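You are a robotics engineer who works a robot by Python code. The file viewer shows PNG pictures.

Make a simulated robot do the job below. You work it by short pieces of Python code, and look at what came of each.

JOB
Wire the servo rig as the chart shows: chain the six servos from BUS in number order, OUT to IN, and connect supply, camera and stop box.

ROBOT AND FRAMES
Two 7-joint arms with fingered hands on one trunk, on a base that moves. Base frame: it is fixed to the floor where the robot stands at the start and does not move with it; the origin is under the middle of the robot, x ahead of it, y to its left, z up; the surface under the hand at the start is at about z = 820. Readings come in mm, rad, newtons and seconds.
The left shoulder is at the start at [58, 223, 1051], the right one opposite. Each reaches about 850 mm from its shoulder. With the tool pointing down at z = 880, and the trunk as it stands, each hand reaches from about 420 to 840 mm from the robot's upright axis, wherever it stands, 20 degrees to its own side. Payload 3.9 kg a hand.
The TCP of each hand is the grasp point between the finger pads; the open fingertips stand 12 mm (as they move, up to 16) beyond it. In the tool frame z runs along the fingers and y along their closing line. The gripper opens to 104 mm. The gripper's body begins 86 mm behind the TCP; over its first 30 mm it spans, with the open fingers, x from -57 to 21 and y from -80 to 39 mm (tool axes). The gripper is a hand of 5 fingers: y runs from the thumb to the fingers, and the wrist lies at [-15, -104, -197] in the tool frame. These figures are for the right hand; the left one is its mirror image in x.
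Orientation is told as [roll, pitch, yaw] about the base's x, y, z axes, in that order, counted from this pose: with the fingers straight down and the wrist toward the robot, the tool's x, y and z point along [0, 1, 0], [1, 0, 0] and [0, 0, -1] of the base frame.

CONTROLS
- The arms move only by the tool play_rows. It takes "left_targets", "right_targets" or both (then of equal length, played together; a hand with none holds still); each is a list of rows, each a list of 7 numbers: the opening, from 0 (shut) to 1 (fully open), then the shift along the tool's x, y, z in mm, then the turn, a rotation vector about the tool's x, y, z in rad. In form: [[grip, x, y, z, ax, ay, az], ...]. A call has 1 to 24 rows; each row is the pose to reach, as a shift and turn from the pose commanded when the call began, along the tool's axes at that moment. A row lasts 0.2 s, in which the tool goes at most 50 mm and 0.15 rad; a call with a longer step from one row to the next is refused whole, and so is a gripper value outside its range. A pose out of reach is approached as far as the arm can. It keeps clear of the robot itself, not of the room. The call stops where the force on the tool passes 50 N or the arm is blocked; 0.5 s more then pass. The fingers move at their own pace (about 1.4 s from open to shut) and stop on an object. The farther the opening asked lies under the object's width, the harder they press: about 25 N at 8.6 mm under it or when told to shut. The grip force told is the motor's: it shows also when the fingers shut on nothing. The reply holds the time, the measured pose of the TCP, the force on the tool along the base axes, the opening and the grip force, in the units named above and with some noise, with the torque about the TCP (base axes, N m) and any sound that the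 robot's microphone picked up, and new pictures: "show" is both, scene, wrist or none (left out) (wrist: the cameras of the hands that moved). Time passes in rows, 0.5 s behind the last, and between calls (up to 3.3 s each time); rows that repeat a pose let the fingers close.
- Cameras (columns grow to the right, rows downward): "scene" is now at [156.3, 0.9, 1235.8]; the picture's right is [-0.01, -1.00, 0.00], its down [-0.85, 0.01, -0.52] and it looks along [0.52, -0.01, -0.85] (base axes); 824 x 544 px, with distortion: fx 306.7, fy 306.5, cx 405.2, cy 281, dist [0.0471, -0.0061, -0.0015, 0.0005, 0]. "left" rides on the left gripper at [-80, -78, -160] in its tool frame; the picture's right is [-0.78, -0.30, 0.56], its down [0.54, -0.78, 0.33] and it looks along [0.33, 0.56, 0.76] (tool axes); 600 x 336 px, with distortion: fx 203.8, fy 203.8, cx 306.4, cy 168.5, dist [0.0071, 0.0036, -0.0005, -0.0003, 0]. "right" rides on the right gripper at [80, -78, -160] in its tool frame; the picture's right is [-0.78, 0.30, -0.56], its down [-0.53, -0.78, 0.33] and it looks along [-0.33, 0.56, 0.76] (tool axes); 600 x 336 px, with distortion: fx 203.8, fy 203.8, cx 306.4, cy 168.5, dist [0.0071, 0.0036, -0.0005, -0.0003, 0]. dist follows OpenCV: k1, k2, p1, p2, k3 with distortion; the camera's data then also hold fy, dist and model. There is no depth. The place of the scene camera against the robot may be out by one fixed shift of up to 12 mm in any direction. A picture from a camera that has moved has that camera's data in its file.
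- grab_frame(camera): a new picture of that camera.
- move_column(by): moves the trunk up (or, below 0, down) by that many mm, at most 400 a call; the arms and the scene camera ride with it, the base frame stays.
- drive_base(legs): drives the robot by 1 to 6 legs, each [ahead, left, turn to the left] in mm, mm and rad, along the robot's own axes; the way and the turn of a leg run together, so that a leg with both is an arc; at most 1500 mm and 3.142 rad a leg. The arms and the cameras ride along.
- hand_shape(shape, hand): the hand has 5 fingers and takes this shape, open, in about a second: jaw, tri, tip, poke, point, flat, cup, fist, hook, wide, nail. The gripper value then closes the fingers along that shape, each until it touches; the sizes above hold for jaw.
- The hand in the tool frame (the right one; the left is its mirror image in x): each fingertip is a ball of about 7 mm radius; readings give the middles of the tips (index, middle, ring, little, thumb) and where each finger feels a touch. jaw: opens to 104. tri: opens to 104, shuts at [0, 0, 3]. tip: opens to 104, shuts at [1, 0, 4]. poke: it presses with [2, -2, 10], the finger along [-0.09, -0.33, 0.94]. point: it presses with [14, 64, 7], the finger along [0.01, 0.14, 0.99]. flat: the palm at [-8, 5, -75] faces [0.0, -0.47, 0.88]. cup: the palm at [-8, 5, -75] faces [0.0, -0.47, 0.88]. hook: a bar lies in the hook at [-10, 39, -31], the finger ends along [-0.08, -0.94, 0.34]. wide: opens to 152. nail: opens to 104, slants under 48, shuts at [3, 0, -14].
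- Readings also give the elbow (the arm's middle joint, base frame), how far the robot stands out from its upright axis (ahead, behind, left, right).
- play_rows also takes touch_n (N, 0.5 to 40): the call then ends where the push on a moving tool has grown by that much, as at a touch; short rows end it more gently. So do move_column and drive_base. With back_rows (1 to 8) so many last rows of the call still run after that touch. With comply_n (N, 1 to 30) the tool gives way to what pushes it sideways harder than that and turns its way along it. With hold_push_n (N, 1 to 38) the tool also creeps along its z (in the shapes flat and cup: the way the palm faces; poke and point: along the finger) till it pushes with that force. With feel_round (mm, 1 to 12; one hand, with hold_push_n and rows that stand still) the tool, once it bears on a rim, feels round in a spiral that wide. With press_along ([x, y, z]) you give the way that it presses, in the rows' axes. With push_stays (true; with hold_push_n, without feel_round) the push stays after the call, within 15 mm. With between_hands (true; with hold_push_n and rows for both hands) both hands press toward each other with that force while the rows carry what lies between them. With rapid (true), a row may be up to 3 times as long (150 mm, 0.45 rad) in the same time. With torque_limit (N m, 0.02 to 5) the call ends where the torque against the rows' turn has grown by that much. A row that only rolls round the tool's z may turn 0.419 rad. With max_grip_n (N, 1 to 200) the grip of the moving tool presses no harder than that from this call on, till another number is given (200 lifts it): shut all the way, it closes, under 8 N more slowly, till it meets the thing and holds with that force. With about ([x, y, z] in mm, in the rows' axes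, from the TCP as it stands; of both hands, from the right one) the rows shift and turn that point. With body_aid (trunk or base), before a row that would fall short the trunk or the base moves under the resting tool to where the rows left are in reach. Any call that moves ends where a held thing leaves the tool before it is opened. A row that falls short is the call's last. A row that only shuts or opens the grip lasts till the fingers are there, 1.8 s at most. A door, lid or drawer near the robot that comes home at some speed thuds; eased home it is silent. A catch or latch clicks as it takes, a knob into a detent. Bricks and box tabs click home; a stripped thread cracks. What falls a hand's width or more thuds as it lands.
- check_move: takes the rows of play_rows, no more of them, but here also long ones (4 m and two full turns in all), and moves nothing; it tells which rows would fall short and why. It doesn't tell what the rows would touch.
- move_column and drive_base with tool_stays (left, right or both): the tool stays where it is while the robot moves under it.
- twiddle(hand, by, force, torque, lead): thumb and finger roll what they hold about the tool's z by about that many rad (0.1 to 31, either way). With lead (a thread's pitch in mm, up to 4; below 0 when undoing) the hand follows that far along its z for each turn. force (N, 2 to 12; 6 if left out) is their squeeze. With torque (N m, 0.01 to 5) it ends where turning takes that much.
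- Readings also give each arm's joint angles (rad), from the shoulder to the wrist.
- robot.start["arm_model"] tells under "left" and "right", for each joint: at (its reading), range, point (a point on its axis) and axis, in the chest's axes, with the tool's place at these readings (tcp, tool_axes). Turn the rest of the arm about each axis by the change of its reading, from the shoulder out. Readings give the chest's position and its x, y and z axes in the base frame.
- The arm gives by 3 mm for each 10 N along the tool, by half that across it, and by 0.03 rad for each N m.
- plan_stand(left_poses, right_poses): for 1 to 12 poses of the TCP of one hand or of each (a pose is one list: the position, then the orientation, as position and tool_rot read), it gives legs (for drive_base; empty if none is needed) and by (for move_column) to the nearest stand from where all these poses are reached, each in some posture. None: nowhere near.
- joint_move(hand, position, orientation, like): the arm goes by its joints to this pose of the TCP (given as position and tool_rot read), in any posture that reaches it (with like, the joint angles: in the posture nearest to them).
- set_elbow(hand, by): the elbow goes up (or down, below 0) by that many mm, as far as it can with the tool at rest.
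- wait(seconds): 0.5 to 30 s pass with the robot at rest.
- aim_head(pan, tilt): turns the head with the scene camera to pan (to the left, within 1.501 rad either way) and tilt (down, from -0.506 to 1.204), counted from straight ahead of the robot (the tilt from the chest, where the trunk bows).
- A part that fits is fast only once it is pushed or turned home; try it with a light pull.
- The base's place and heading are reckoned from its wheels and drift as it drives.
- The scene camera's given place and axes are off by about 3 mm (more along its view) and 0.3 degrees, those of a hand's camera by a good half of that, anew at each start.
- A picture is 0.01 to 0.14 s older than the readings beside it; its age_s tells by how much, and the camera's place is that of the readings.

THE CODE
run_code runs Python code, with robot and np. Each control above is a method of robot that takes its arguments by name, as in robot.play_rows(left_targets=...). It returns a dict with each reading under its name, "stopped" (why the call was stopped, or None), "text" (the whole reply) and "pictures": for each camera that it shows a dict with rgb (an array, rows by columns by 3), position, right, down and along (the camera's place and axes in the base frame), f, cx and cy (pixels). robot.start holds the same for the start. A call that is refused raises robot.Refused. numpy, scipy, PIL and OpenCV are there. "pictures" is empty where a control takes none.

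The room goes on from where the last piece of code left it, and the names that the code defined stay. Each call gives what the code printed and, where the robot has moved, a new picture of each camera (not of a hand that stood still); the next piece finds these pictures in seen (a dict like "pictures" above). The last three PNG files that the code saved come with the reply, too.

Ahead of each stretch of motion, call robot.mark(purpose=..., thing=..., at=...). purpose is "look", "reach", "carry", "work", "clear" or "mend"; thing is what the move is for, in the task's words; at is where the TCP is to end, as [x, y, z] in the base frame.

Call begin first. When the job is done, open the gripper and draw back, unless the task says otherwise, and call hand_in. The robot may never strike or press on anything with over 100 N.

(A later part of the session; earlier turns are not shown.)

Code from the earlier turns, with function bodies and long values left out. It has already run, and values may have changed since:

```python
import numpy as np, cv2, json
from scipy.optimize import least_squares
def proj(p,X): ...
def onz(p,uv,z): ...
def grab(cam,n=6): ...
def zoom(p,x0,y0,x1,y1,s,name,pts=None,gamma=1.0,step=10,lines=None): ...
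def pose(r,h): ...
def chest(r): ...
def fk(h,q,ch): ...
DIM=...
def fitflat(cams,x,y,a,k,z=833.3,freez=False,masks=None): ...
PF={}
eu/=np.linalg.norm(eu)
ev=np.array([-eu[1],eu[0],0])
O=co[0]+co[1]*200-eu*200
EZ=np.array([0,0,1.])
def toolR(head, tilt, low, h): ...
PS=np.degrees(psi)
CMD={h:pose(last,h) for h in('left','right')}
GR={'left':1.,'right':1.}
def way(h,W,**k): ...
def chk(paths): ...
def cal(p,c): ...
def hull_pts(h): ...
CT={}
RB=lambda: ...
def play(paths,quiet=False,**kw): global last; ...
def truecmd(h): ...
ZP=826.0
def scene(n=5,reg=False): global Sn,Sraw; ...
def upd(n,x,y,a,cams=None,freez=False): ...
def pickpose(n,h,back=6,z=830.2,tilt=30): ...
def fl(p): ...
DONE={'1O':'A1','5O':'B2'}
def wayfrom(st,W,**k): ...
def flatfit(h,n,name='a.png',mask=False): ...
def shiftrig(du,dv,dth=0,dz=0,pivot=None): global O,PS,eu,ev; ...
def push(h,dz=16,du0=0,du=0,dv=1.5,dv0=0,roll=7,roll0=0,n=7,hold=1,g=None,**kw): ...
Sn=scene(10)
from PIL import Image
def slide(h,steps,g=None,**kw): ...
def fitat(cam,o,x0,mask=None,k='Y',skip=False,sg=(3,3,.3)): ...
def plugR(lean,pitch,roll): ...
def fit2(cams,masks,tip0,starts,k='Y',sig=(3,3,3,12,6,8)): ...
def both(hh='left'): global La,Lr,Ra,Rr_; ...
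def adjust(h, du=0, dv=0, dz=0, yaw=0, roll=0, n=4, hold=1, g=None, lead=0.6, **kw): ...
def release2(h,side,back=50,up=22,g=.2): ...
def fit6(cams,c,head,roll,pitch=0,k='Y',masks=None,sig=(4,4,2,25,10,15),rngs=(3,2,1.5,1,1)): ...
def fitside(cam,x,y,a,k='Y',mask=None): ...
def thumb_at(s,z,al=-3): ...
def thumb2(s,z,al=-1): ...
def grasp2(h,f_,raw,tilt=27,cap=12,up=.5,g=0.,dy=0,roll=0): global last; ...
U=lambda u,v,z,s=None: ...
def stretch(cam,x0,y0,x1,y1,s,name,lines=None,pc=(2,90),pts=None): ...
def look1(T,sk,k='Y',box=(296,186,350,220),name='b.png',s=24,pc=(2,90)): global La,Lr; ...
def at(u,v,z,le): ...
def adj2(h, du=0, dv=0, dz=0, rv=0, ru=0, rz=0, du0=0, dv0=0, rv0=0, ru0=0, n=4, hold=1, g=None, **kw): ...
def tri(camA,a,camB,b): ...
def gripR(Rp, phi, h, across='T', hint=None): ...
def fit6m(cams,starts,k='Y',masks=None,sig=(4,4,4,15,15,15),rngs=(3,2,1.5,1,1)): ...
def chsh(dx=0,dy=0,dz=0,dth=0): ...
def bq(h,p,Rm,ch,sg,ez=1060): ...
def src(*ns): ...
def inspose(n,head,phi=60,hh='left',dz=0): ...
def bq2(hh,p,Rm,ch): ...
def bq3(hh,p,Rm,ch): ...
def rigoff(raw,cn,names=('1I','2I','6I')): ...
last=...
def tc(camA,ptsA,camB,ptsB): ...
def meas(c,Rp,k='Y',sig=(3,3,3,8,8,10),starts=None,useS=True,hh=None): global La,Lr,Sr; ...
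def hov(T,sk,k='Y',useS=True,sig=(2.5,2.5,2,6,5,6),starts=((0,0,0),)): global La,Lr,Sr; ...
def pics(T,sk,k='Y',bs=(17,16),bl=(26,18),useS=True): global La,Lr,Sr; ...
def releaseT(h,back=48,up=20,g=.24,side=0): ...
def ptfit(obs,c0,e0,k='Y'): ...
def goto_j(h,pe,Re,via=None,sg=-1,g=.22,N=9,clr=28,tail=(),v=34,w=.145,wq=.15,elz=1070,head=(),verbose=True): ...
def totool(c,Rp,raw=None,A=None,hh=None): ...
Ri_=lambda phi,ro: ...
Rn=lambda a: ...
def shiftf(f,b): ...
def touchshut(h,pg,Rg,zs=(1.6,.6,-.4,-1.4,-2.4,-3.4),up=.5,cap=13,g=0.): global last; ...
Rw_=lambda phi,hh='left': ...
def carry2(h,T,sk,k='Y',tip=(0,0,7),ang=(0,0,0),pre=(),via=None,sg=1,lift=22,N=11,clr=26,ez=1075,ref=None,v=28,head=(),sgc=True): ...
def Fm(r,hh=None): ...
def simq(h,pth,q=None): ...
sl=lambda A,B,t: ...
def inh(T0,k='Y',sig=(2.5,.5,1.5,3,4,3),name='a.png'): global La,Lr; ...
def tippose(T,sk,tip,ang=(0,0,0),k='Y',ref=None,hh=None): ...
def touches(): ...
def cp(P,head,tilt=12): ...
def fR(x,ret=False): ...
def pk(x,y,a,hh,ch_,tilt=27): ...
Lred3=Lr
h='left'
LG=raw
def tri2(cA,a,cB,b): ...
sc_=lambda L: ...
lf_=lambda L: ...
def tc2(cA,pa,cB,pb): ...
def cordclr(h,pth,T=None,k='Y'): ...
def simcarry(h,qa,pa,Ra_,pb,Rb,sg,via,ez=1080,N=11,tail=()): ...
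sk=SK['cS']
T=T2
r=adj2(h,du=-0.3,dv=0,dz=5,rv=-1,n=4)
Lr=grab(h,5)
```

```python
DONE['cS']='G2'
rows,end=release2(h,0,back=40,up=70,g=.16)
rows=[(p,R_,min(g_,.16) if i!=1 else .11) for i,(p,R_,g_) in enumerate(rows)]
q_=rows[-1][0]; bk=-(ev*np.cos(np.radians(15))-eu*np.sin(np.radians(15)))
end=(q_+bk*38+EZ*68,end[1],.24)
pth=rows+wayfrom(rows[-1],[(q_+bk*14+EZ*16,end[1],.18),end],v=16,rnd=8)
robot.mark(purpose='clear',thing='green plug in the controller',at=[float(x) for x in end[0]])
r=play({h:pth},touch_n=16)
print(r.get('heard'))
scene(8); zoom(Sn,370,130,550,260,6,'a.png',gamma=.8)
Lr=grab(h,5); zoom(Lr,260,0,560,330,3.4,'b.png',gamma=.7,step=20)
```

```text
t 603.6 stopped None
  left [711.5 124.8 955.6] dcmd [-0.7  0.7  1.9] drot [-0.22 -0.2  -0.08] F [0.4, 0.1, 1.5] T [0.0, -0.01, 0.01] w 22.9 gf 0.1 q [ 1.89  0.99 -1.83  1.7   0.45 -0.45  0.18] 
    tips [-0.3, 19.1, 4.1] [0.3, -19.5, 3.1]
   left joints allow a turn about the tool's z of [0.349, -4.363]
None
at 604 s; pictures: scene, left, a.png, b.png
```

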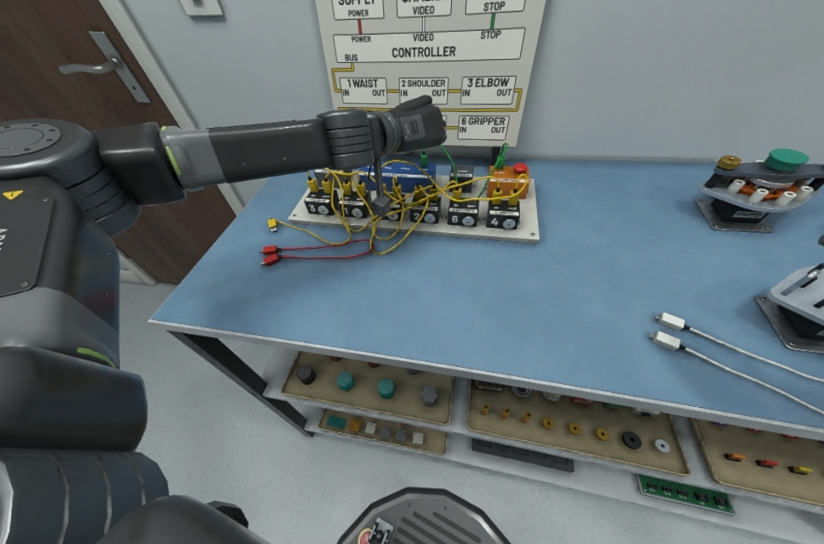

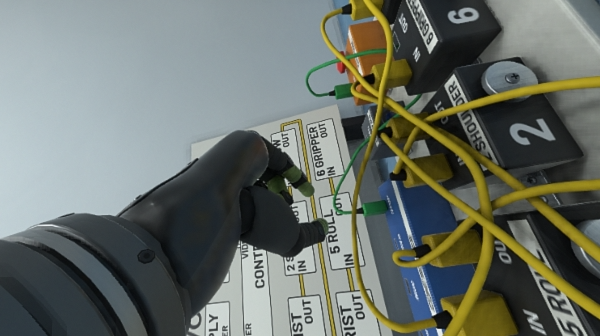

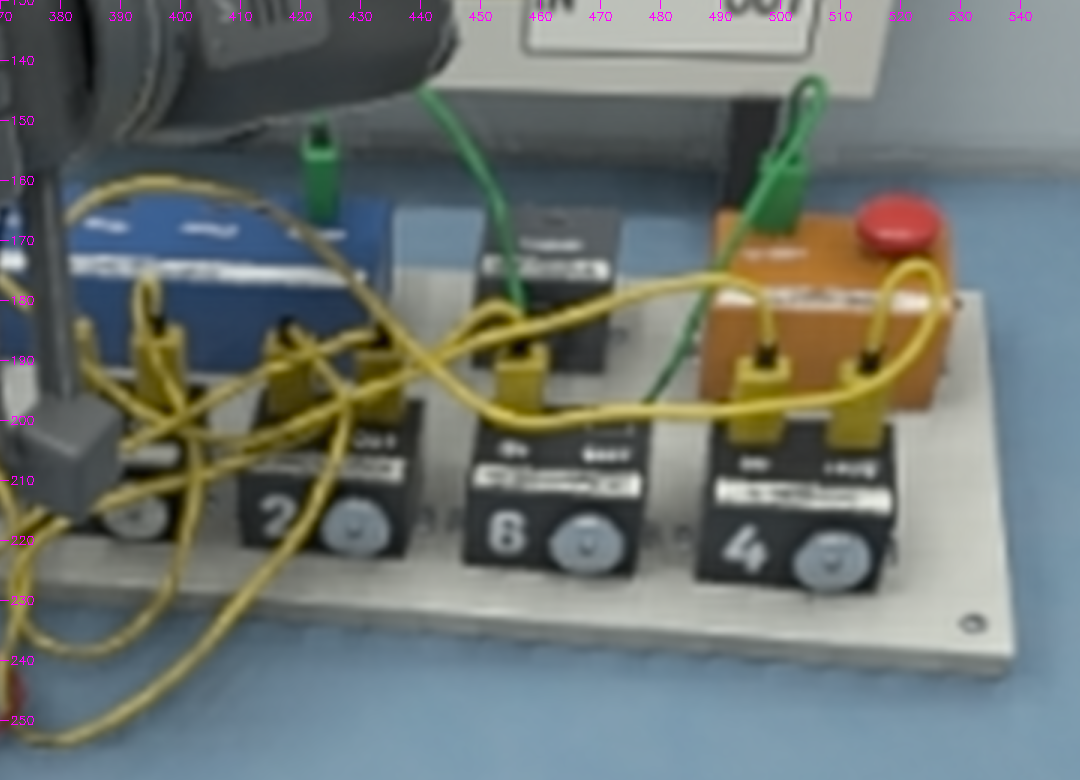

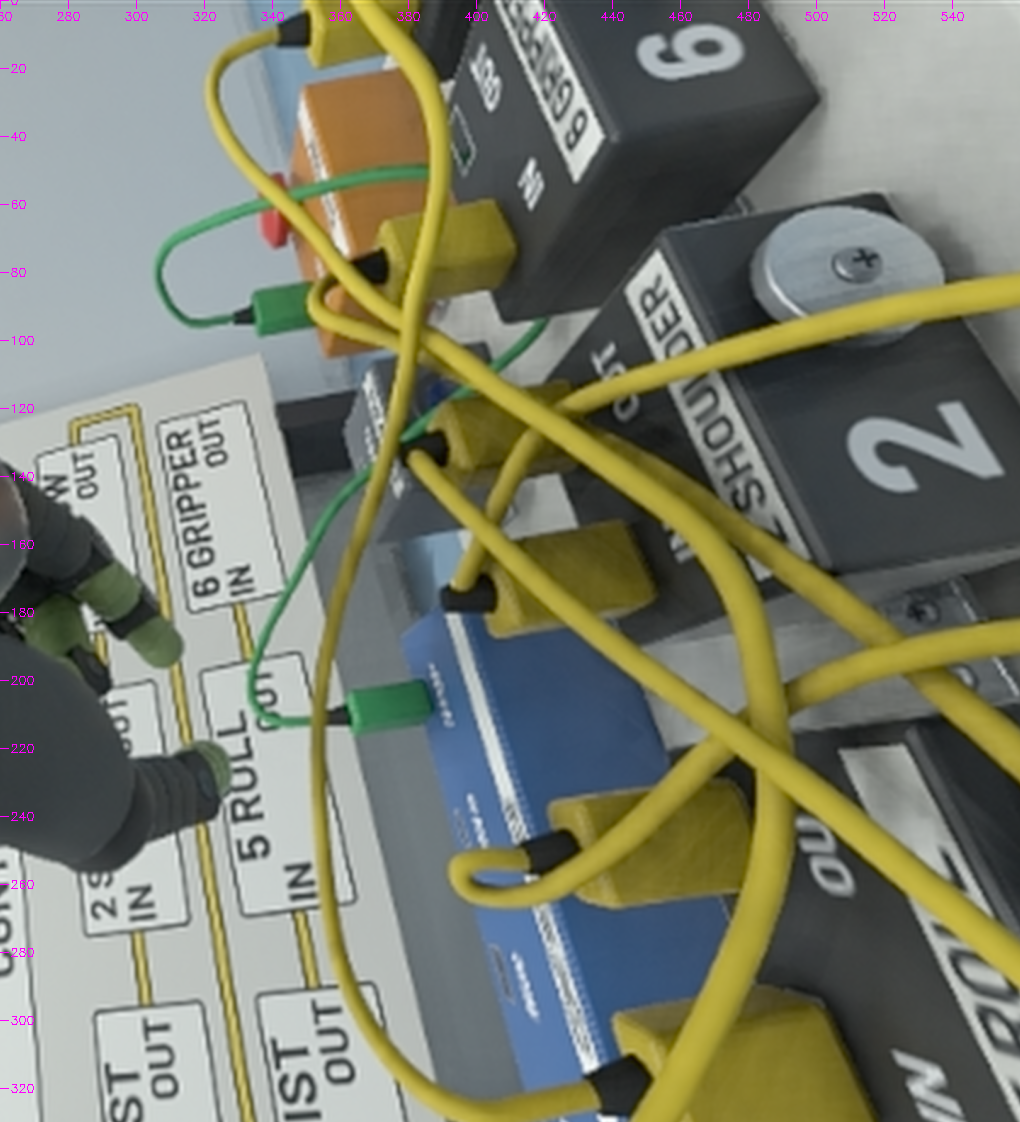

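```python
for n in ['W1','W2']: upd(n,*PF[n][[0,1,3]])
print(chest(last)[0])
for dx in (0,40):
  for dy in (60,100,140,200):
    c_=chsh(dx,dy); print('dx',dx,'dy',dy)
    print('   R pick W1',bq3('right',*pickpose('W1','right',5,829,27),c_),' W2',bq3('right',*pickpose('W2','right',5,829,27),c_))
    print('   R cam',bq3('right',*inspose('cam',PS,63,'right',-9),c_),' hover',bq3('right',*inspose('cam',PS,63,'right',70),c_))
    print('   L pick',bq3('left',*pk(570,-200,-130,'left',c_),c_),'|',bq3('left',*pk(560,-150,-110,'left',c_),c_),' L cV',bq3('left',*inspose('cV',PS,63,'left',-9),c_))
```

```text
W1 [ 543.04 -339.53  826.     79.47] 5.5
W2 [ 505.7  -332.51  826.     79.74] 5.5
[  32.2 -159.4 1061.8]
dx 0 dy 60
   R pick W1 0.43/106/1087 0.43/106/1087  W2 0.35/106/1080 0.35/106/1080
   R cam 0.29/106/1023 0.29/106/1023  hover 0.31/106/1069 0.31/106/1069
   L pick 0.26/106/ 996 0.43/106/1119 | 0.43/106/1132 0.43/106/1132  L cV 0.55/106/1075 0.43/106/1097
dx 0 dy 100
   R pick W1 0.43/106/1080 0.43/106/1080  W2 0.40/106/1071 0.40/106/1071
   R cam 0.41/106/1060 0.43/106/1042  hover 0.40/106/1116 0.44/106/1089
   L pick 0.30/106/ 996 0.43/106/1116 | 0.43/106/1134 0.43/106/1134  L cV 0.44/106/1043 0.43/106/1101
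dx 0 dy 140
   R pick W1 0.43/106/1074 0.43/106/1074  W2 0.43/106/1063 0.43/106/1063
   R cam 0.43/106/1084 0.40/106/1045  hover 0.43/106/1132 0.51/106/1092
   L pick 0.31/106/1011 0.41/106/1098 | 0.43/106/1135 0.43/106/1135  L cV 0.47/106/1006 0.43/106/1105
dx 0 dy 200
   R pick W1 0.43/106/1067 0.43/106/1067  W2 0.43/106/1054 0.43/106/1054
   R cam 0.43/106/1090 0.48/106/1037  hover 0.43/106/1136 0.43/106/1093
   L pick 0.28/106/1013 0.28/106/1025 | 0.41/106/1115 0.41/106/1115  L cV 0.39/106/ 960 0.43/106/1111
dx 40 dy 60
   R pick W1 0.35/106/1085 0.35/106/1085  W2 0.21/106/1081 0.21/106/1081
   R cam 0.41/106/1059 0.41/106/1059  hover 0.41/106/1121 0.41/106/1121
   L pick 0.42/106/1078 0.43/106/1130 | 0.43/106/1137 0.43/106/1137  L cV 0.40/106/1055 0.43/106/1096
dx 40 dy 100
   R pick W1 0.40/106/1069 0.40/106/1069  W2 0.27/106/1061 0.27/106/1061
   R cam 0.43/106/1100 0.52/106/1075  hover 0.43/106/1150 0.52/106/1125
   L pick 0.44/106/1096 0.43/106/1130 | 0.43/106/1142 0.43/106/1142  L cV 0.46/106/1011 0.43/106/1101
dx 40 dy 140
   R pick W1 0.43/106/1061 0.43/106/1061  W2 0.34/106/1048 0.34/106/1048
   R cam 0.43/106/1104 0.49/106/1078  hover 0.43/106/1153 0.57/106/1127
   L pick 0.41/106/1111 0.43/106/1127 | 0.43/106/1145 0.43/106/1145  L cV 0.43/106/ 982 0.43/106/1106
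dx 40 dy 200
   R pick W1 0.43/106/1052 0.43/106/1052  W2 0.43/106/1037 0.43/106/1037
   R cam 0.43/106/1105 0.51/106/1066  hover 0.43/106/1153 0.60/106/1113
   L pick 0.35/106/1023 0.35/106/1023 | 0.44/106/1126 0.44/106/1126  L cV 0.29/106/ 957 0.43/106/1114
at 604 s; pictures: none, as the robot has not moved
```

```python
print([ (k,last[k]) for k in last if 'stand' in k or 'out' in k])
L3=cal(Lred3,'left')
for n,g in (('R1',(438,339,121)),('R2',(421,325,135))):
    f_,e=fitflat([Sn],*g,'R',z=ZP); PF[n]=f_; print(n,f_,e)
for dx,dy,dth in [(10,140,0),(0,200,0),(-30,300,0),(-60,420,0),(-40,330,14),(-60,420,14),(-85,520,14)]:
    c_=chsh(dx,dy,0,dth); print('dx',dx,'dy',dy,'dth',dth)
    print('   L C1',bq3('left',*pickpose('C1','left',5,829,27),c_),' L BUS',bq3('left',*inspose('BUS',PS,63,'left',-9),c_))
    print('   R R2',bq3('right',*pickpose('R2','right',5,829,27),c_),' R R1*',bq3('right',*pk(490,250,118,'right',c_),c_),' cP',bq3('right',*inspose('cP',PS-20,63,'right',-9),c_),' sup',bq3('right',*inspose('sup',PS-10,63,'right',-9),c_))
```

```text
[("left joints allow a turn about the tool's z of", [0.349, -4.363]), ('stands out', [720.0, 422.0, 559.0, 600.0])]
R1 [436.75 339.53 826.   118.73] 16.086666509329497
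R2 [423.52 328.12 826.   135.25] 20.36676287826649
dx 10 dy 140 dth 0
   L C1 0.63/ 85/1025 0.58/ 85/1025  L BUS 0.48/106/1021 0.43/106/1101
   R R2 0.08/106/1016 0.08/106/1016  R R1* 0.31/106/1017 0.31/106/1017  cP    --       --     sup    --       --   
dx 0 dy 200 dth 0
   L C1 0.43/ 95/1083 0.42/ 95/1062  L BUS 0.43/106/ 991 0.43/106/1108
   R R2 0.28/106/1016 0.28/106/1016  R R1* 0.43/106/1106 0.43/106/1106  cP 0.15/106/ 997 0.15/106/1020  sup    --       --   
dx -30 dy 300 dth 0
   L C1 0.43/103/1093 0.41/103/1075  L BUS 0.31/106/ 955 0.43/106/1111
   R R2 0.43/106/1146 0.43/106/1146  R R1* 0.43/106/1139 0.43/106/1139  cP 0.28/106/ 994 0.41/106/1062  sup 0.24/106/1021 0.24/106/1021
dx -60 dy 420 dth 0
   L C1 0.35/106/1117 0.46/106/1081  L BUS 0.25/106/ 987 0.43/106/1095
   R R2 0.40/106/1042 0.43/106/1133  R R1* 0.43/106/1122 0.43/106/1122  cP 0.45/106/1011 0.43/106/1101  sup 0.48/106/1049 0.43/106/1098
dx -40 dy 330 dth 14
   L C1 0.43/101/1099 0.45/103/1055  L BUS 0.39/106/1023 0.39/106/1023
   R R2 0.43/106/1134 0.43/106/1134  R R1* 0.43/106/1121 0.43/106/1121  cP 0.18/106/ 981 0.43/106/1112  sup 0.29/106/ 980 0.43/106/1110
dx -60 dy 420 dth 14
   L C1 0.43/105/1102 0.49/105/1055  L BUS 0.00/106/1023 0.00/106/1023
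   R R2 0.43/106/1118 0.43/106/1118  R R1* 0.43/106/1103 0.43/106/1103  cP 0.36/106/ 951 0.43/106/1106  sup 0.41/106/ 998 0.43/106/1109
dx -85 dy 520 dth 14
   L C1 0.39/105/1094 0.40/106/1062  L BUS    --       --   
   R R2 0.20/106/ 963 0.43/106/1098  R R1* 0.28/106/ 986 0.43/106/1087  cP 0.43/106/1043 0.43/106/1096  sup 0.51/106/1053 0.43/106/1101
at 604 s; pictures: none, as the robot has not moved
```

```python
print('base front',onz(Sn,[[420,487]],300),onz(Sn,[[420,487]],400), 'shelf fronts',onz(Sn,[[450,437],[300,392]],560))
print('right q',last['right_joint angles'],last['right_elbow'],CMD['right'][0],pose(last,'right')[0],GR)
h='left'; CMD[h]=(truecmd(h),CMD[h][1]); p0,R0_=CMD[h]
Rpk=toolR(-10,35,'index',h); ppk=np.array([540,75,1020.])
pthL=way(h,[(p0+bk*45+EZ*35,R0_,.24),(ppk,Rpk,.24)],v=36,rnd=25)
o_=simq(h,pthL); cordclr(h,pthL); print(o_[::2,4:7].round(2).tolist()); chk({h:pthL})
```

```text
base front [[242.73 -53.11 300.  ]] [[234.73 -60.3  400.  ]] shelf fronts [[322.88 -93.72 560.  ]
 [270.55 246.78 560.  ]]
right q [2.213, 1.274, -1.85, 1.866, -0.504, 0.929, 0.925] [170.0, -687.7, 1104.7] [ 505.9 -365.6 1030.8] [ 506.3 -367.3 1031.4] {'left': 0.24, 'right': 0.24}
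camdist min 88.0 err 0.001 q end [ 2.23  1.15 -1.79  1.77  2.24 -1.01 -1.41] clear [102. 147. 107.  86.  83.  91. 120.  74.  90.  67. 151. 130.]
cord clear [103. 123.  73.  94.  82.  70.  99.  44.  43.  33. 100. 105.  56.  51.  41.  26.] at end [250. 247. 208. 148. 139. 140. 185. 166. 197. 153. 212. 255. 216. 211. 189. 107.]
[[0.48, -0.5, 0.16], [0.76, -0.53, -0.04], [1.5, -0.47, -0.71], [1.99, -0.7, -1.19], [2.21, -0.95, -1.39]]
10 rows: every row is in reach
left fingertips at the last pose, as now bent (base frame): [[539.0, 56.0, 1016.0], [521.0, 83.0, 1063.0], [530.0, 84.0, 1079.0], [536.0, 84.0, 1091.0], [545.0, 95.0, 1017.0]]
at 604 s; pictures: scene
```

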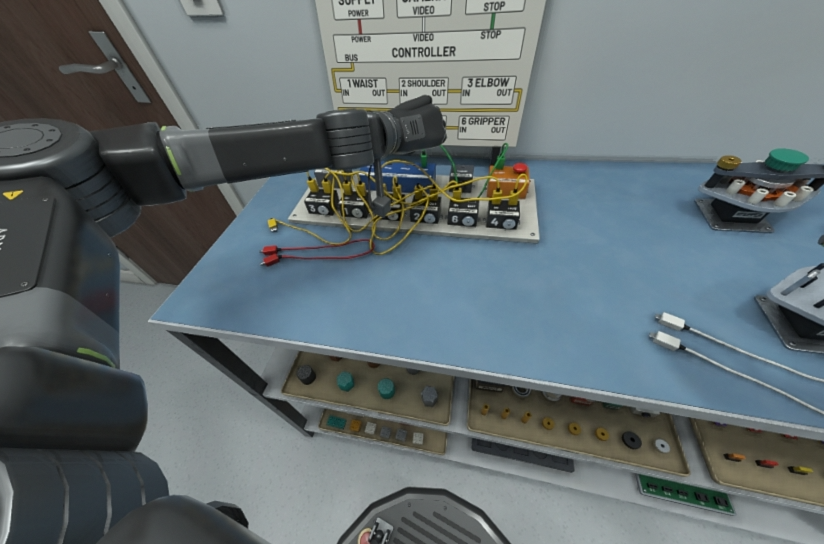

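```python
robot.mark(purpose='clear',thing='left hand away from the rig',at=[float(x) for x in ppk])
r=play({h:pthL})
robot.mark(purpose='reach',thing='white lead plug',at=[540.,-345.,832.])
r=robot.drive_base(legs=[[0,140,0]],tool_stays='right'); last=r
print(r['stopped'],r['robot x, y, heading'])
for hh in('left','right'):
    CMD[hh]=pose(r,hh); CMD[hh]=(truecmd(hh),CMD[hh][1]); print(hh,CMD[hh][0],pose(r,hh)[0],r[hh+'_joint angles'])
scene(12); Sr=rigoff(Sraw,'scene',names=('3I','2I','4O','cam'))
```

```text
t 606.0 stopped None
  left [ 538.4   75.2 1020.2] dcmd [-1.6  0.2  0.2] drot [-0.46 -0.62 -0.55] F [-0.6, 0.1, -0.4] T [0.0, 0.01, 0.01] w 23.0 gf 0.1 q [ 2.32  1.14 -1.9   1.77  2.29 -0.97 -1.46] 
    tips [-0.3, 19.1, 4.1] [0.3, -19.5, 3.1]
   left joints allow a turn about the tool's z of [2.269, -0.698]
None [12.9, -21.7, -0.0]
left [ 540.32  211.5  1019.97] [ 540.9  210.7 1019.7] [2.311, 1.138, -1.902, 1.77, 2.29, -0.965, -1.461]
right [ 505.26 -366.94 1030.85] [ 504.3 -368.7 1030.6] [2.166, 1.4, -1.798, 1.539, -0.452, 1.332, 0.714]
register scene N 228 med 0.16799999999999998 shift(u,v,z) [-1.32 -0.08  1.21] turn mrad [0.96 0.63 4.01]
scene rig seen displaced by [[3.5, 0.5, -1.8], [3.5, -0.4, -1.7], [3.5, -1.1, -1.5], [4.0, -0.7, -1.7]]
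at 609 s; pictures: scene, left
```

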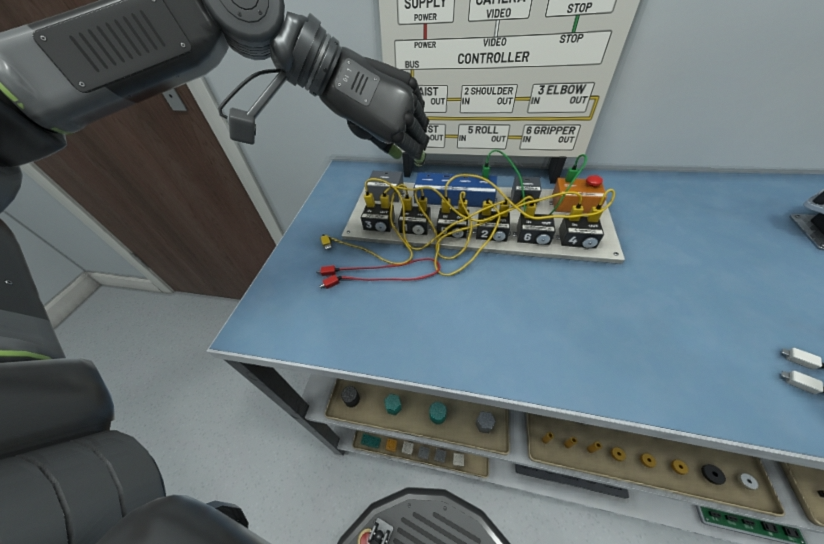

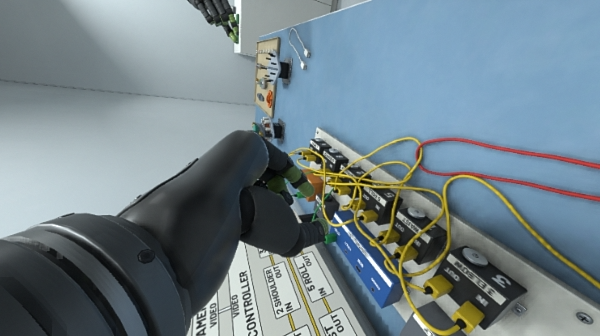

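```python
Lr=grab('left',8); La=rigoff(Lr,'left',names=('3I','2I','4O','cam'))
Rr=grab('right',8)
try: Ra=rigoff(Rr,'right',names=('3I','2I','4O','cam'))
except Exception as e: print(e)
Image.fromarray(cv2.resize(Rr['rgb'],None,fx=2,fy=2,interpolation=cv2.INTER_CUBIC)).save('r.png')
print('before the drive:'); _=rigoff(LG,'left',names=('3I','2I','4O','cam'))
```

```text
register left N 284 med 0.105 shift(u,v,z) [-1.57  0.05  1.38] turn mrad [-0.15  1.34  5.96]
left rig seen displaced by [[3.0, -0.2, -1.3], [3.0, -1.6, -1.0], [3.0, -2.7, -0.8], [3.7, -2.1, -0.9]] ('tag-reading (rig axes)', array([-0.13,  0.51, -0.33]))
register right N 43 med 0.119 shift(u,v,z) [-0.15  0.34 -0.51] turn mrad [-1.06 -2.13 -1.28]
right rig seen displaced by [[-0.7, -1.2, 2.6], [-0.7, -0.9, 2.1], [-0.7, -0.6, 1.7], [-0.9, -0.8, 2.1]] ('tag-reading (rig axes)', array([-0.91,  2.44,  3.03]))
before the drive:
register left N 275 med 0.1295 shift(u,v,z) [-0.06  0.03 -0.13] turn mrad [1.81 0.36 0.71]
left rig seen displaced by [[0.3, 0.1, -0.5], [0.3, -0.1, -0.4], [0.3, -0.2, -0.3], [0.3, -0.1, -0.6]] ('tag-reading (rig axes)', array([ 434.86,  -73.54, -175.2 ]))
at 609 s; pictures: r.png
```

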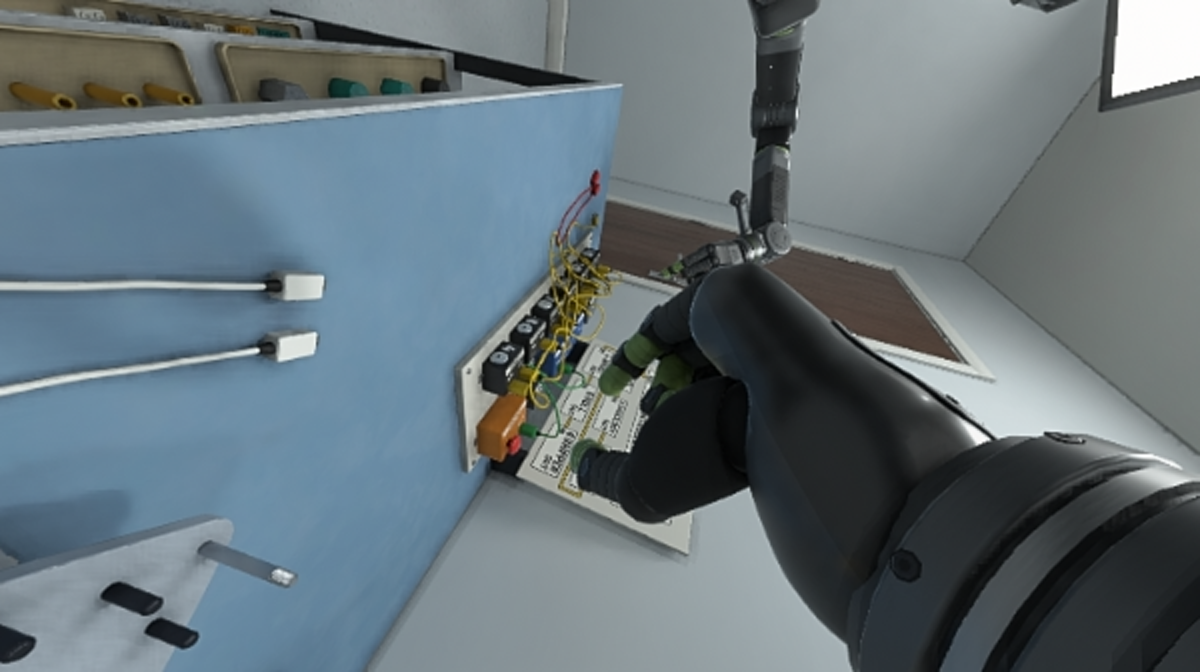

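```python
shiftrig(3.1,-0.9,-0.28)
La=cal(Lr,'left'); Ra=cal(Rr,'right')
zoom(Lr,245,15,320,95,12,'a.png',gamma=.8)
zoom(Rr,0,230,170,336,7,'b.png',gamma=.8)
for n in ['W1','W2']:
    DIM['W'].update(nl=7,nw=8.3,nh=2.6); upd(n,*PF[n][[0,1,3]],cams=[Ra])
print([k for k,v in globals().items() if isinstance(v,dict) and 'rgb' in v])
```

```text
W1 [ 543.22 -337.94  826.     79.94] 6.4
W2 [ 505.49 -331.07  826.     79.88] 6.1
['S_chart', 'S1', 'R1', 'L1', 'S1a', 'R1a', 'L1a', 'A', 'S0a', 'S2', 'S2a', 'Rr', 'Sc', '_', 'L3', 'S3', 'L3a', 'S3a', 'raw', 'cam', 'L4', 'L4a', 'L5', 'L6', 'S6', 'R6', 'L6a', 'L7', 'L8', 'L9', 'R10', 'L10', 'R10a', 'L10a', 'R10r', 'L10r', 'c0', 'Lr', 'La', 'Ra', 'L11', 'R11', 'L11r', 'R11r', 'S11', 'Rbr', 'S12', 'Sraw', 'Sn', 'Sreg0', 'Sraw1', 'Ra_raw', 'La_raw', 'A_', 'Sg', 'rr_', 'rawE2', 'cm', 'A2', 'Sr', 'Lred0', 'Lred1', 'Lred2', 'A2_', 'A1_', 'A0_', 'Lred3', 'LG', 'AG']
at 609 s; pictures: a.png, b.png
```

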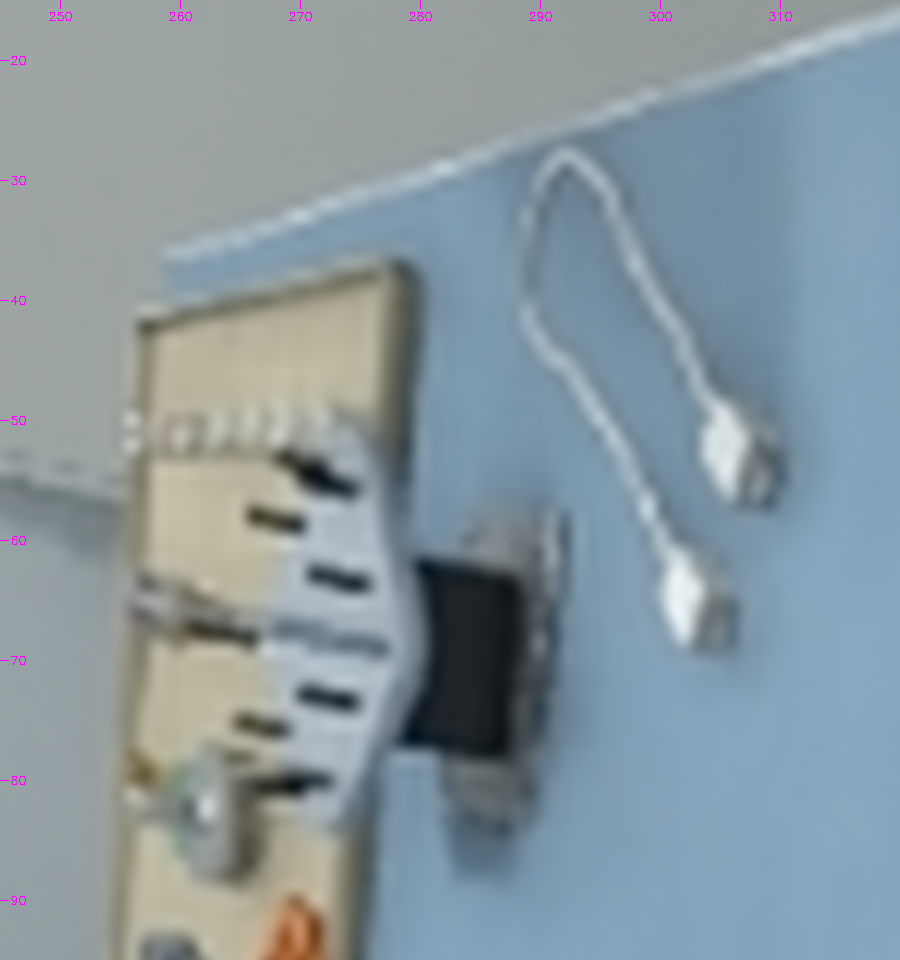

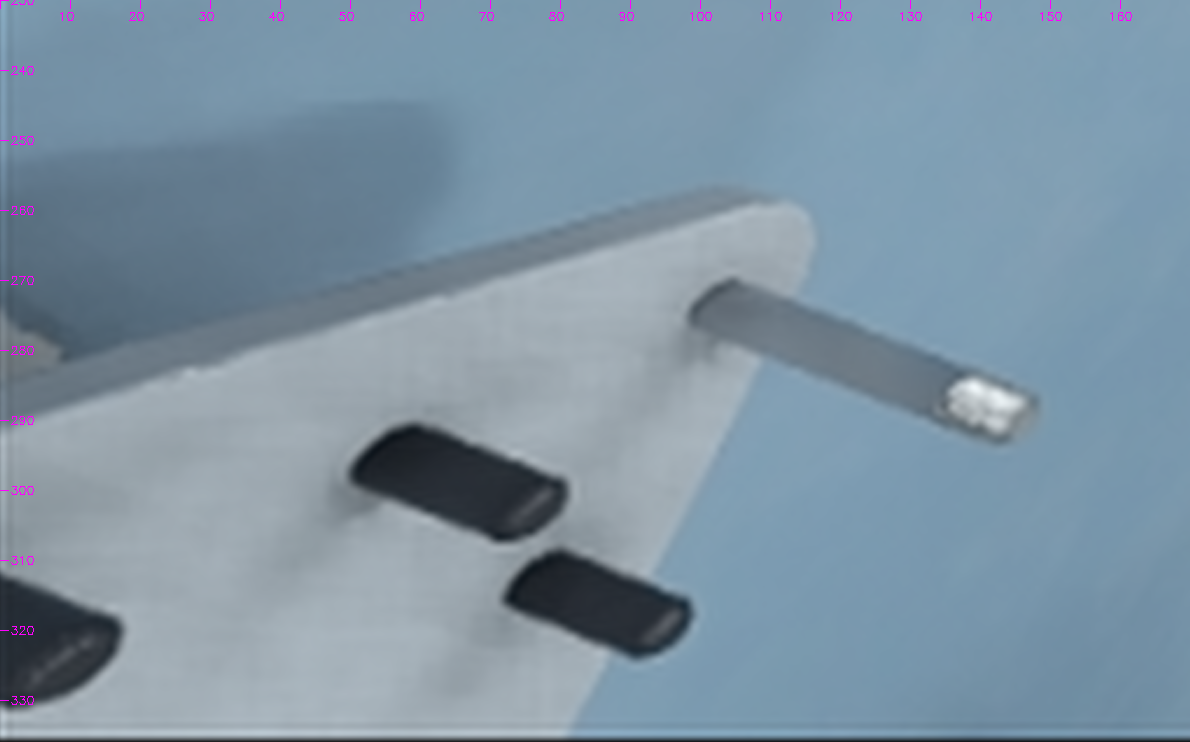

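```python
def tri3(cA,a,cB,b,x0=(600,-420,880.)):
    so=least_squares(lambda X:np.r_[proj(cA,X)[0]-a,proj(cB,X)[0]-b],x0); return np.r_[so.x,np.abs(so.fun).max()].round(1)
pb_=tri3(Ra,(102,273.5),La,(277.3,68.8)); pt_=tri3(Ra,(143,288.5),La,(267.5,67.8)); print(pb_,pt_)
print('plate edge',onz(Ra,[[115,261],[0,291],[80,336]],pb_[2]).round(), 'near corner',onz(La,[[275.5,50.5]],pb_[2]).round())
h='right'
Hh,rr=hull_pts(h); ch=chest(last)
for n in('W1','W2'):
    pg,Rg=pickpose(n,h,back=5.5,z=829,tilt=27); print(n,(pg+Hh@Rg.T).round().tolist()); print(bq(h,pg,Rg,ch,1),'|',bq(h,pg,Rg,ch,-1))
print(rr); p_,R_=inspose('cam',PS,63,h,-9); print(bq(h,p_,R_,ch,1),'|',bq(h,p_,R_,ch,-1), RB()@(p_+R_@CT[h][0]-O))
```

```text
[ 590.6 -432.1  882.3    0.7] [ 594.  -429.6  920.5    1.6]
plate edge [[ 587. -421.  882.]
 [ 552. -479.  882.]
 [ 641. -453.  882.]] near corner [[ 543. -479.  882.]]
W1 [[465.0, -333.0, 1011.0], [422.0, -428.0, 1001.0], [468.0, -410.0, 951.0], [556.0, -408.0, 834.0], [559.0, -393.0, 832.0], [561.0, -380.0, 840.0], [553.0, -428.0, 874.0], [574.0, -365.0, 881.0], [556.0, -380.0, 917.0], [498.0, -365.0, 886.0], [526.0, -438.0, 907.0], [468.0, -366.0, 986.0]]
[ 1.81  1.36 -1.85  1.89 -1.83  0.62 -2.15] m0.62 ez1060 cd106 | [ 1.81  1.36 -1.85  1.89  1.32 -0.62  0.99] m0.62 ez1060 cd106
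W2 [[428.0, -326.0, 1011.0], [384.0, -421.0, 1001.0], [430.0, -403.0, 951.0], [519.0, -401.0, 834.0], [521.0, -387.0, 832.0], [524.0, -373.0, 840.0], [515.0, -421.0, 874.0], [537.0, -358.0, 881.0], [519.0, -373.0, 917.0], [460.0, -358.0, 886.0], [488.0, -431.0, 907.0], [430.0, -359.0, 986.0]]
[ 1.87  1.45 -1.92  2.04 -1.92  0.63 -2.06] m0.47 ez1059 cd106 | [ 1.87  1.45 -1.92  2.04  1.22 -0.63  1.08] m0.47 ez1059 cd106
[27 55 45  2  2  2  6 12 14 20 10 10]
[ 1.76  0.12 -1.92  0.88 -0.35  0.25  0.82] m0.52 ez1061 cd106 | [ 1.68  0.14 -1.72  0.88  2.34 -0.3  -2.04] m0.52 ez1039 cd106 [382.74 -73.49  25.92]
at 609 s; pictures: none, as the robot has not moved
```

```python
h='right'
pg,Rg=pickpose('W2',h,back=5.5,z=829,tilt=27)
FIX=np.concatenate([np.linspace([587,-421,882],[530,-520,882],12),np.linspace([587,-421,882],[660,-465,882],8),np.linspace([591,-432,882],[594,-430,921],4),[[590,-470,905],[560,-500,915],[545,-520,950]]])
def fixclr(h,pth):
    Hh,rr=hull_pts(h); D=np.array([np.linalg.norm((p+Hh@Rm.T)[:,None]-FIX[None],axis=2).min(1)-rr for p,Rm,_ in pth]); print('fixture clear',D.min(0).round())
pth=goto_j(h,pg+EZ*50,Rg,via=[np.array([495,-335,975.])],sg=1,g=.24,N=9,tail=[(pg+EZ*13,Rg,.24)],elz=1080,v=40)
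o_=simq(h,pth); fixclr(h,pth); print('elbow',[fk(h,q[:7],ch)[2][3].round().tolist() for q in o_[::5]])
```

```text
cost 2.5
[ 2.17  1.4  -1.8   1.54 -0.45  1.33  0.71] [ 505. -370. 1032.] 93 1086 nose head -146 elev  -86 | z head   34 tilt   58 | y head  124 elev   0
[ 2.16  1.43 -1.8   1.67 -0.66  1.31  0.13] [ 503. -356. 1009.] 106 1081 nose head  -28 elev  -55 | z head   38 tilt   71 | y head  141 elev -33
[ 2.15  1.45 -1.81  1.79 -0.89  1.24 -0.44] [ 500. -342.  986.] 106 1077 nose head  -11 elev  -22 | z head   52 tilt   78 | y head  172 elev -67
[ 2.12  1.46 -1.84  1.89 -1.16  1.12 -1.01] [ 499. -335.  956.] 106 1074 nose head   10 elev    4 | z head   68 tilt   72 | y head  -69 elev -66
[ 2.08  1.47 -1.87  1.97 -1.47  0.95 -1.57] [ 501. -336.  918.] 106 1071 nose head   44 elev   14 | z head   81 tilt   53 | y head  -36 elev -31
[ 2.03  1.47 -1.92  2.06 -1.79  0.76 -2.12] [ 504. -338.  882.] 106 1067 nose head   79 elev   -1 | z head   79 tilt   27 | y head  -10 elev   0
min clear [166. 128.  88.  14.  12.  20.  50.  51.  85.  48.  79. 158.]
29 rows: every row is in reach
camdist min 96.0 err 0.001 q end [ 1.7   1.46 -1.69  2.05 -1.88  0.69 -2.09] clear [166. 128.  88.  14.  12.  20.  50.  51.  85.  48.  79. 158.]
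fixture clear [ 97. 144. 119.  69.  73.  78.  57.  67.  81. 122.  80. 137.]
elbow [[137.0, -566.0, 1085.0], [129.0, -568.0, 1078.0], [124.0, -570.0, 1072.0], [120.0, -570.0, 1068.0], [119.0, -571.0, 1064.0], [120.0, -570.0, 1060.0]]
at 609 s; pictures: scene
```

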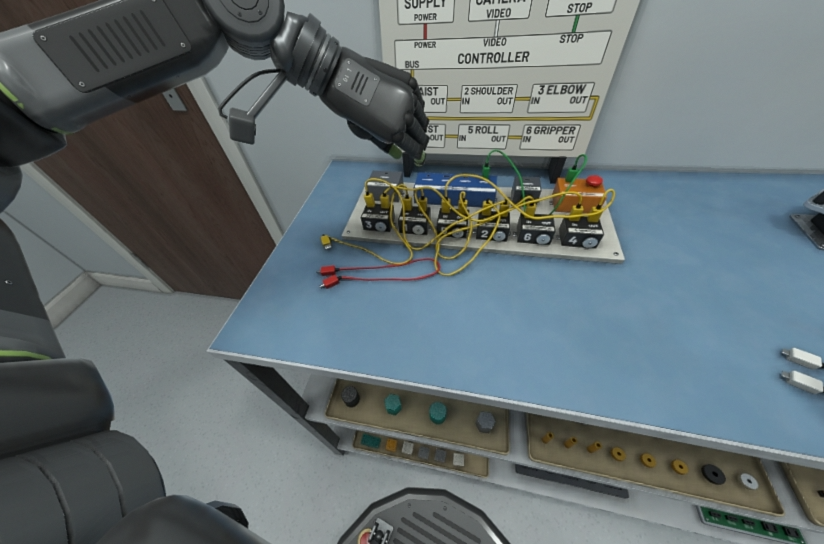

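```python
robot.mark(purpose='reach',thing='white lead plug',at=[float(x) for x in pg])
r=play({h:pth+[pth[-1]]},max_grip_n=12)
f_,T_,raw=flatfit(h,'W2',mask=True); PF['W2']=f_
Image.fromarray(cv2.resize(raw['rgb'],None,fx=2,fy=2,interpolation=cv2.INTER_CUBIC)).save('l.png')
```

```text
t 617.0 stopped None
  right [ 502.9 -338.2  845.9] dcmd [-1.64 -0.1   0.78] drot [-0.19 -0.02  0.21] F [-0.1, -0.3, 0.7] T [0.05, -0.01, -0.02] w 26.3 gf 0.2 q [ 1.75  1.46 -1.76  2.04 -1.88  0.67 -2.1 ] 
    tips [0.1, 19.3, 2.7] [0.0, -19.5, 3.7]
   right joints allow a turn about the tool's z of [5.585, -0.175]
W2 hand cam [ 507.   -333.65  826.     79.64] 4.7 was [ 505.49 -331.07  826.     79.88] tag-reading [ 1.52 -2.24 -1.19]
T [-2.05  1.37 19.91] yaw 0.3
at 617 s; pictures: scene, right, a.png, l.png
```

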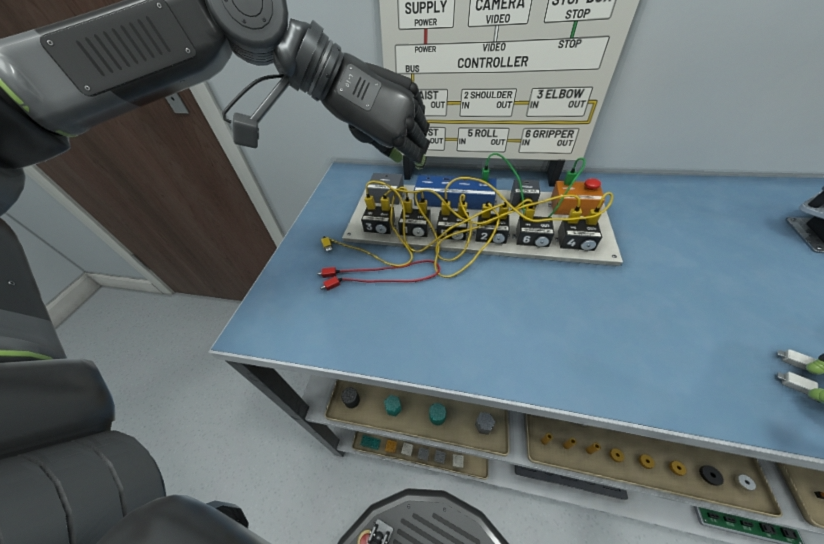

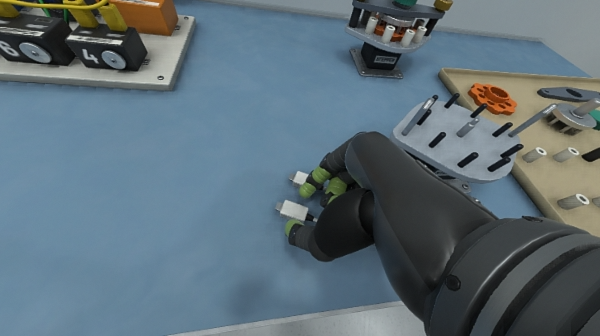

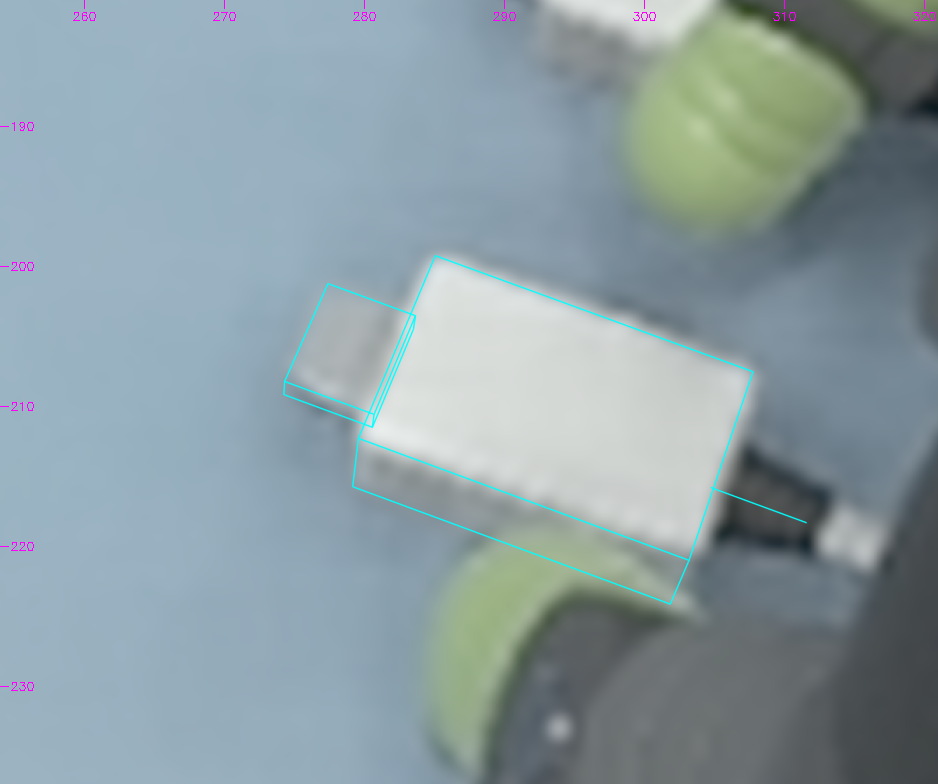

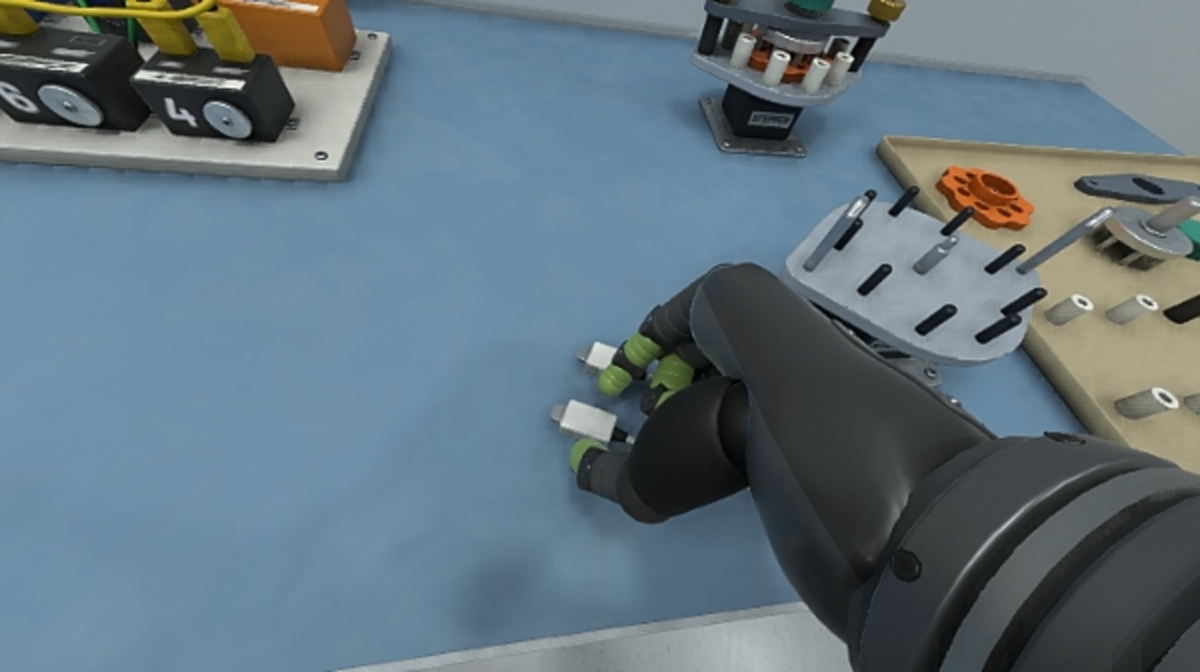

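```python
grasp2(h,f_,raw,tilt=27,cap=12)
T=inh((np.array([3.4,-0.5,7.4]),Rw_(63,'right')),k='W')
```

```text
t 620.6 stopped None
  right [ 506.1 -338.8  832.8] dcmd [-0.16 -1.03 -0.67] drot [-0.3   0.04  0.08] F [-0.8, 0.0, 0.6] T [-0.01, 0.02, 0.0] w 16.0 gf 5.1 q [ 1.72  1.45 -1.77  2.03 -1.93  0.64 -2.06] 
    tips [0.8, 14.3, 3.0] [1.5, -13.4, 2.8]
   right_touch [[1.8, 8.9, 2.6], None, None, None, [0.9, -7.2, 2.4]]
   right joints allow a turn about the tool's z of [5.585, -0.175]
   a touch in row 3; it went on from row 7 
pinch z by reading 829.6792125516107
in hand: shift [-1.04 -0.2   3.63] turn(roll,pitch,yaw) [-0.3   0.23  1.39] score 44.8 50
[ 4.11 -0.42  3.71] [ 0.89 -0.02  0.46] [-0.02 -1.   -0.01] phi 62.8
centre z 830.2 rel pinch (axis,W,T) [-3.55  0.17 -1.2 ]
at 621 s; pictures: scene, right, a.png
```

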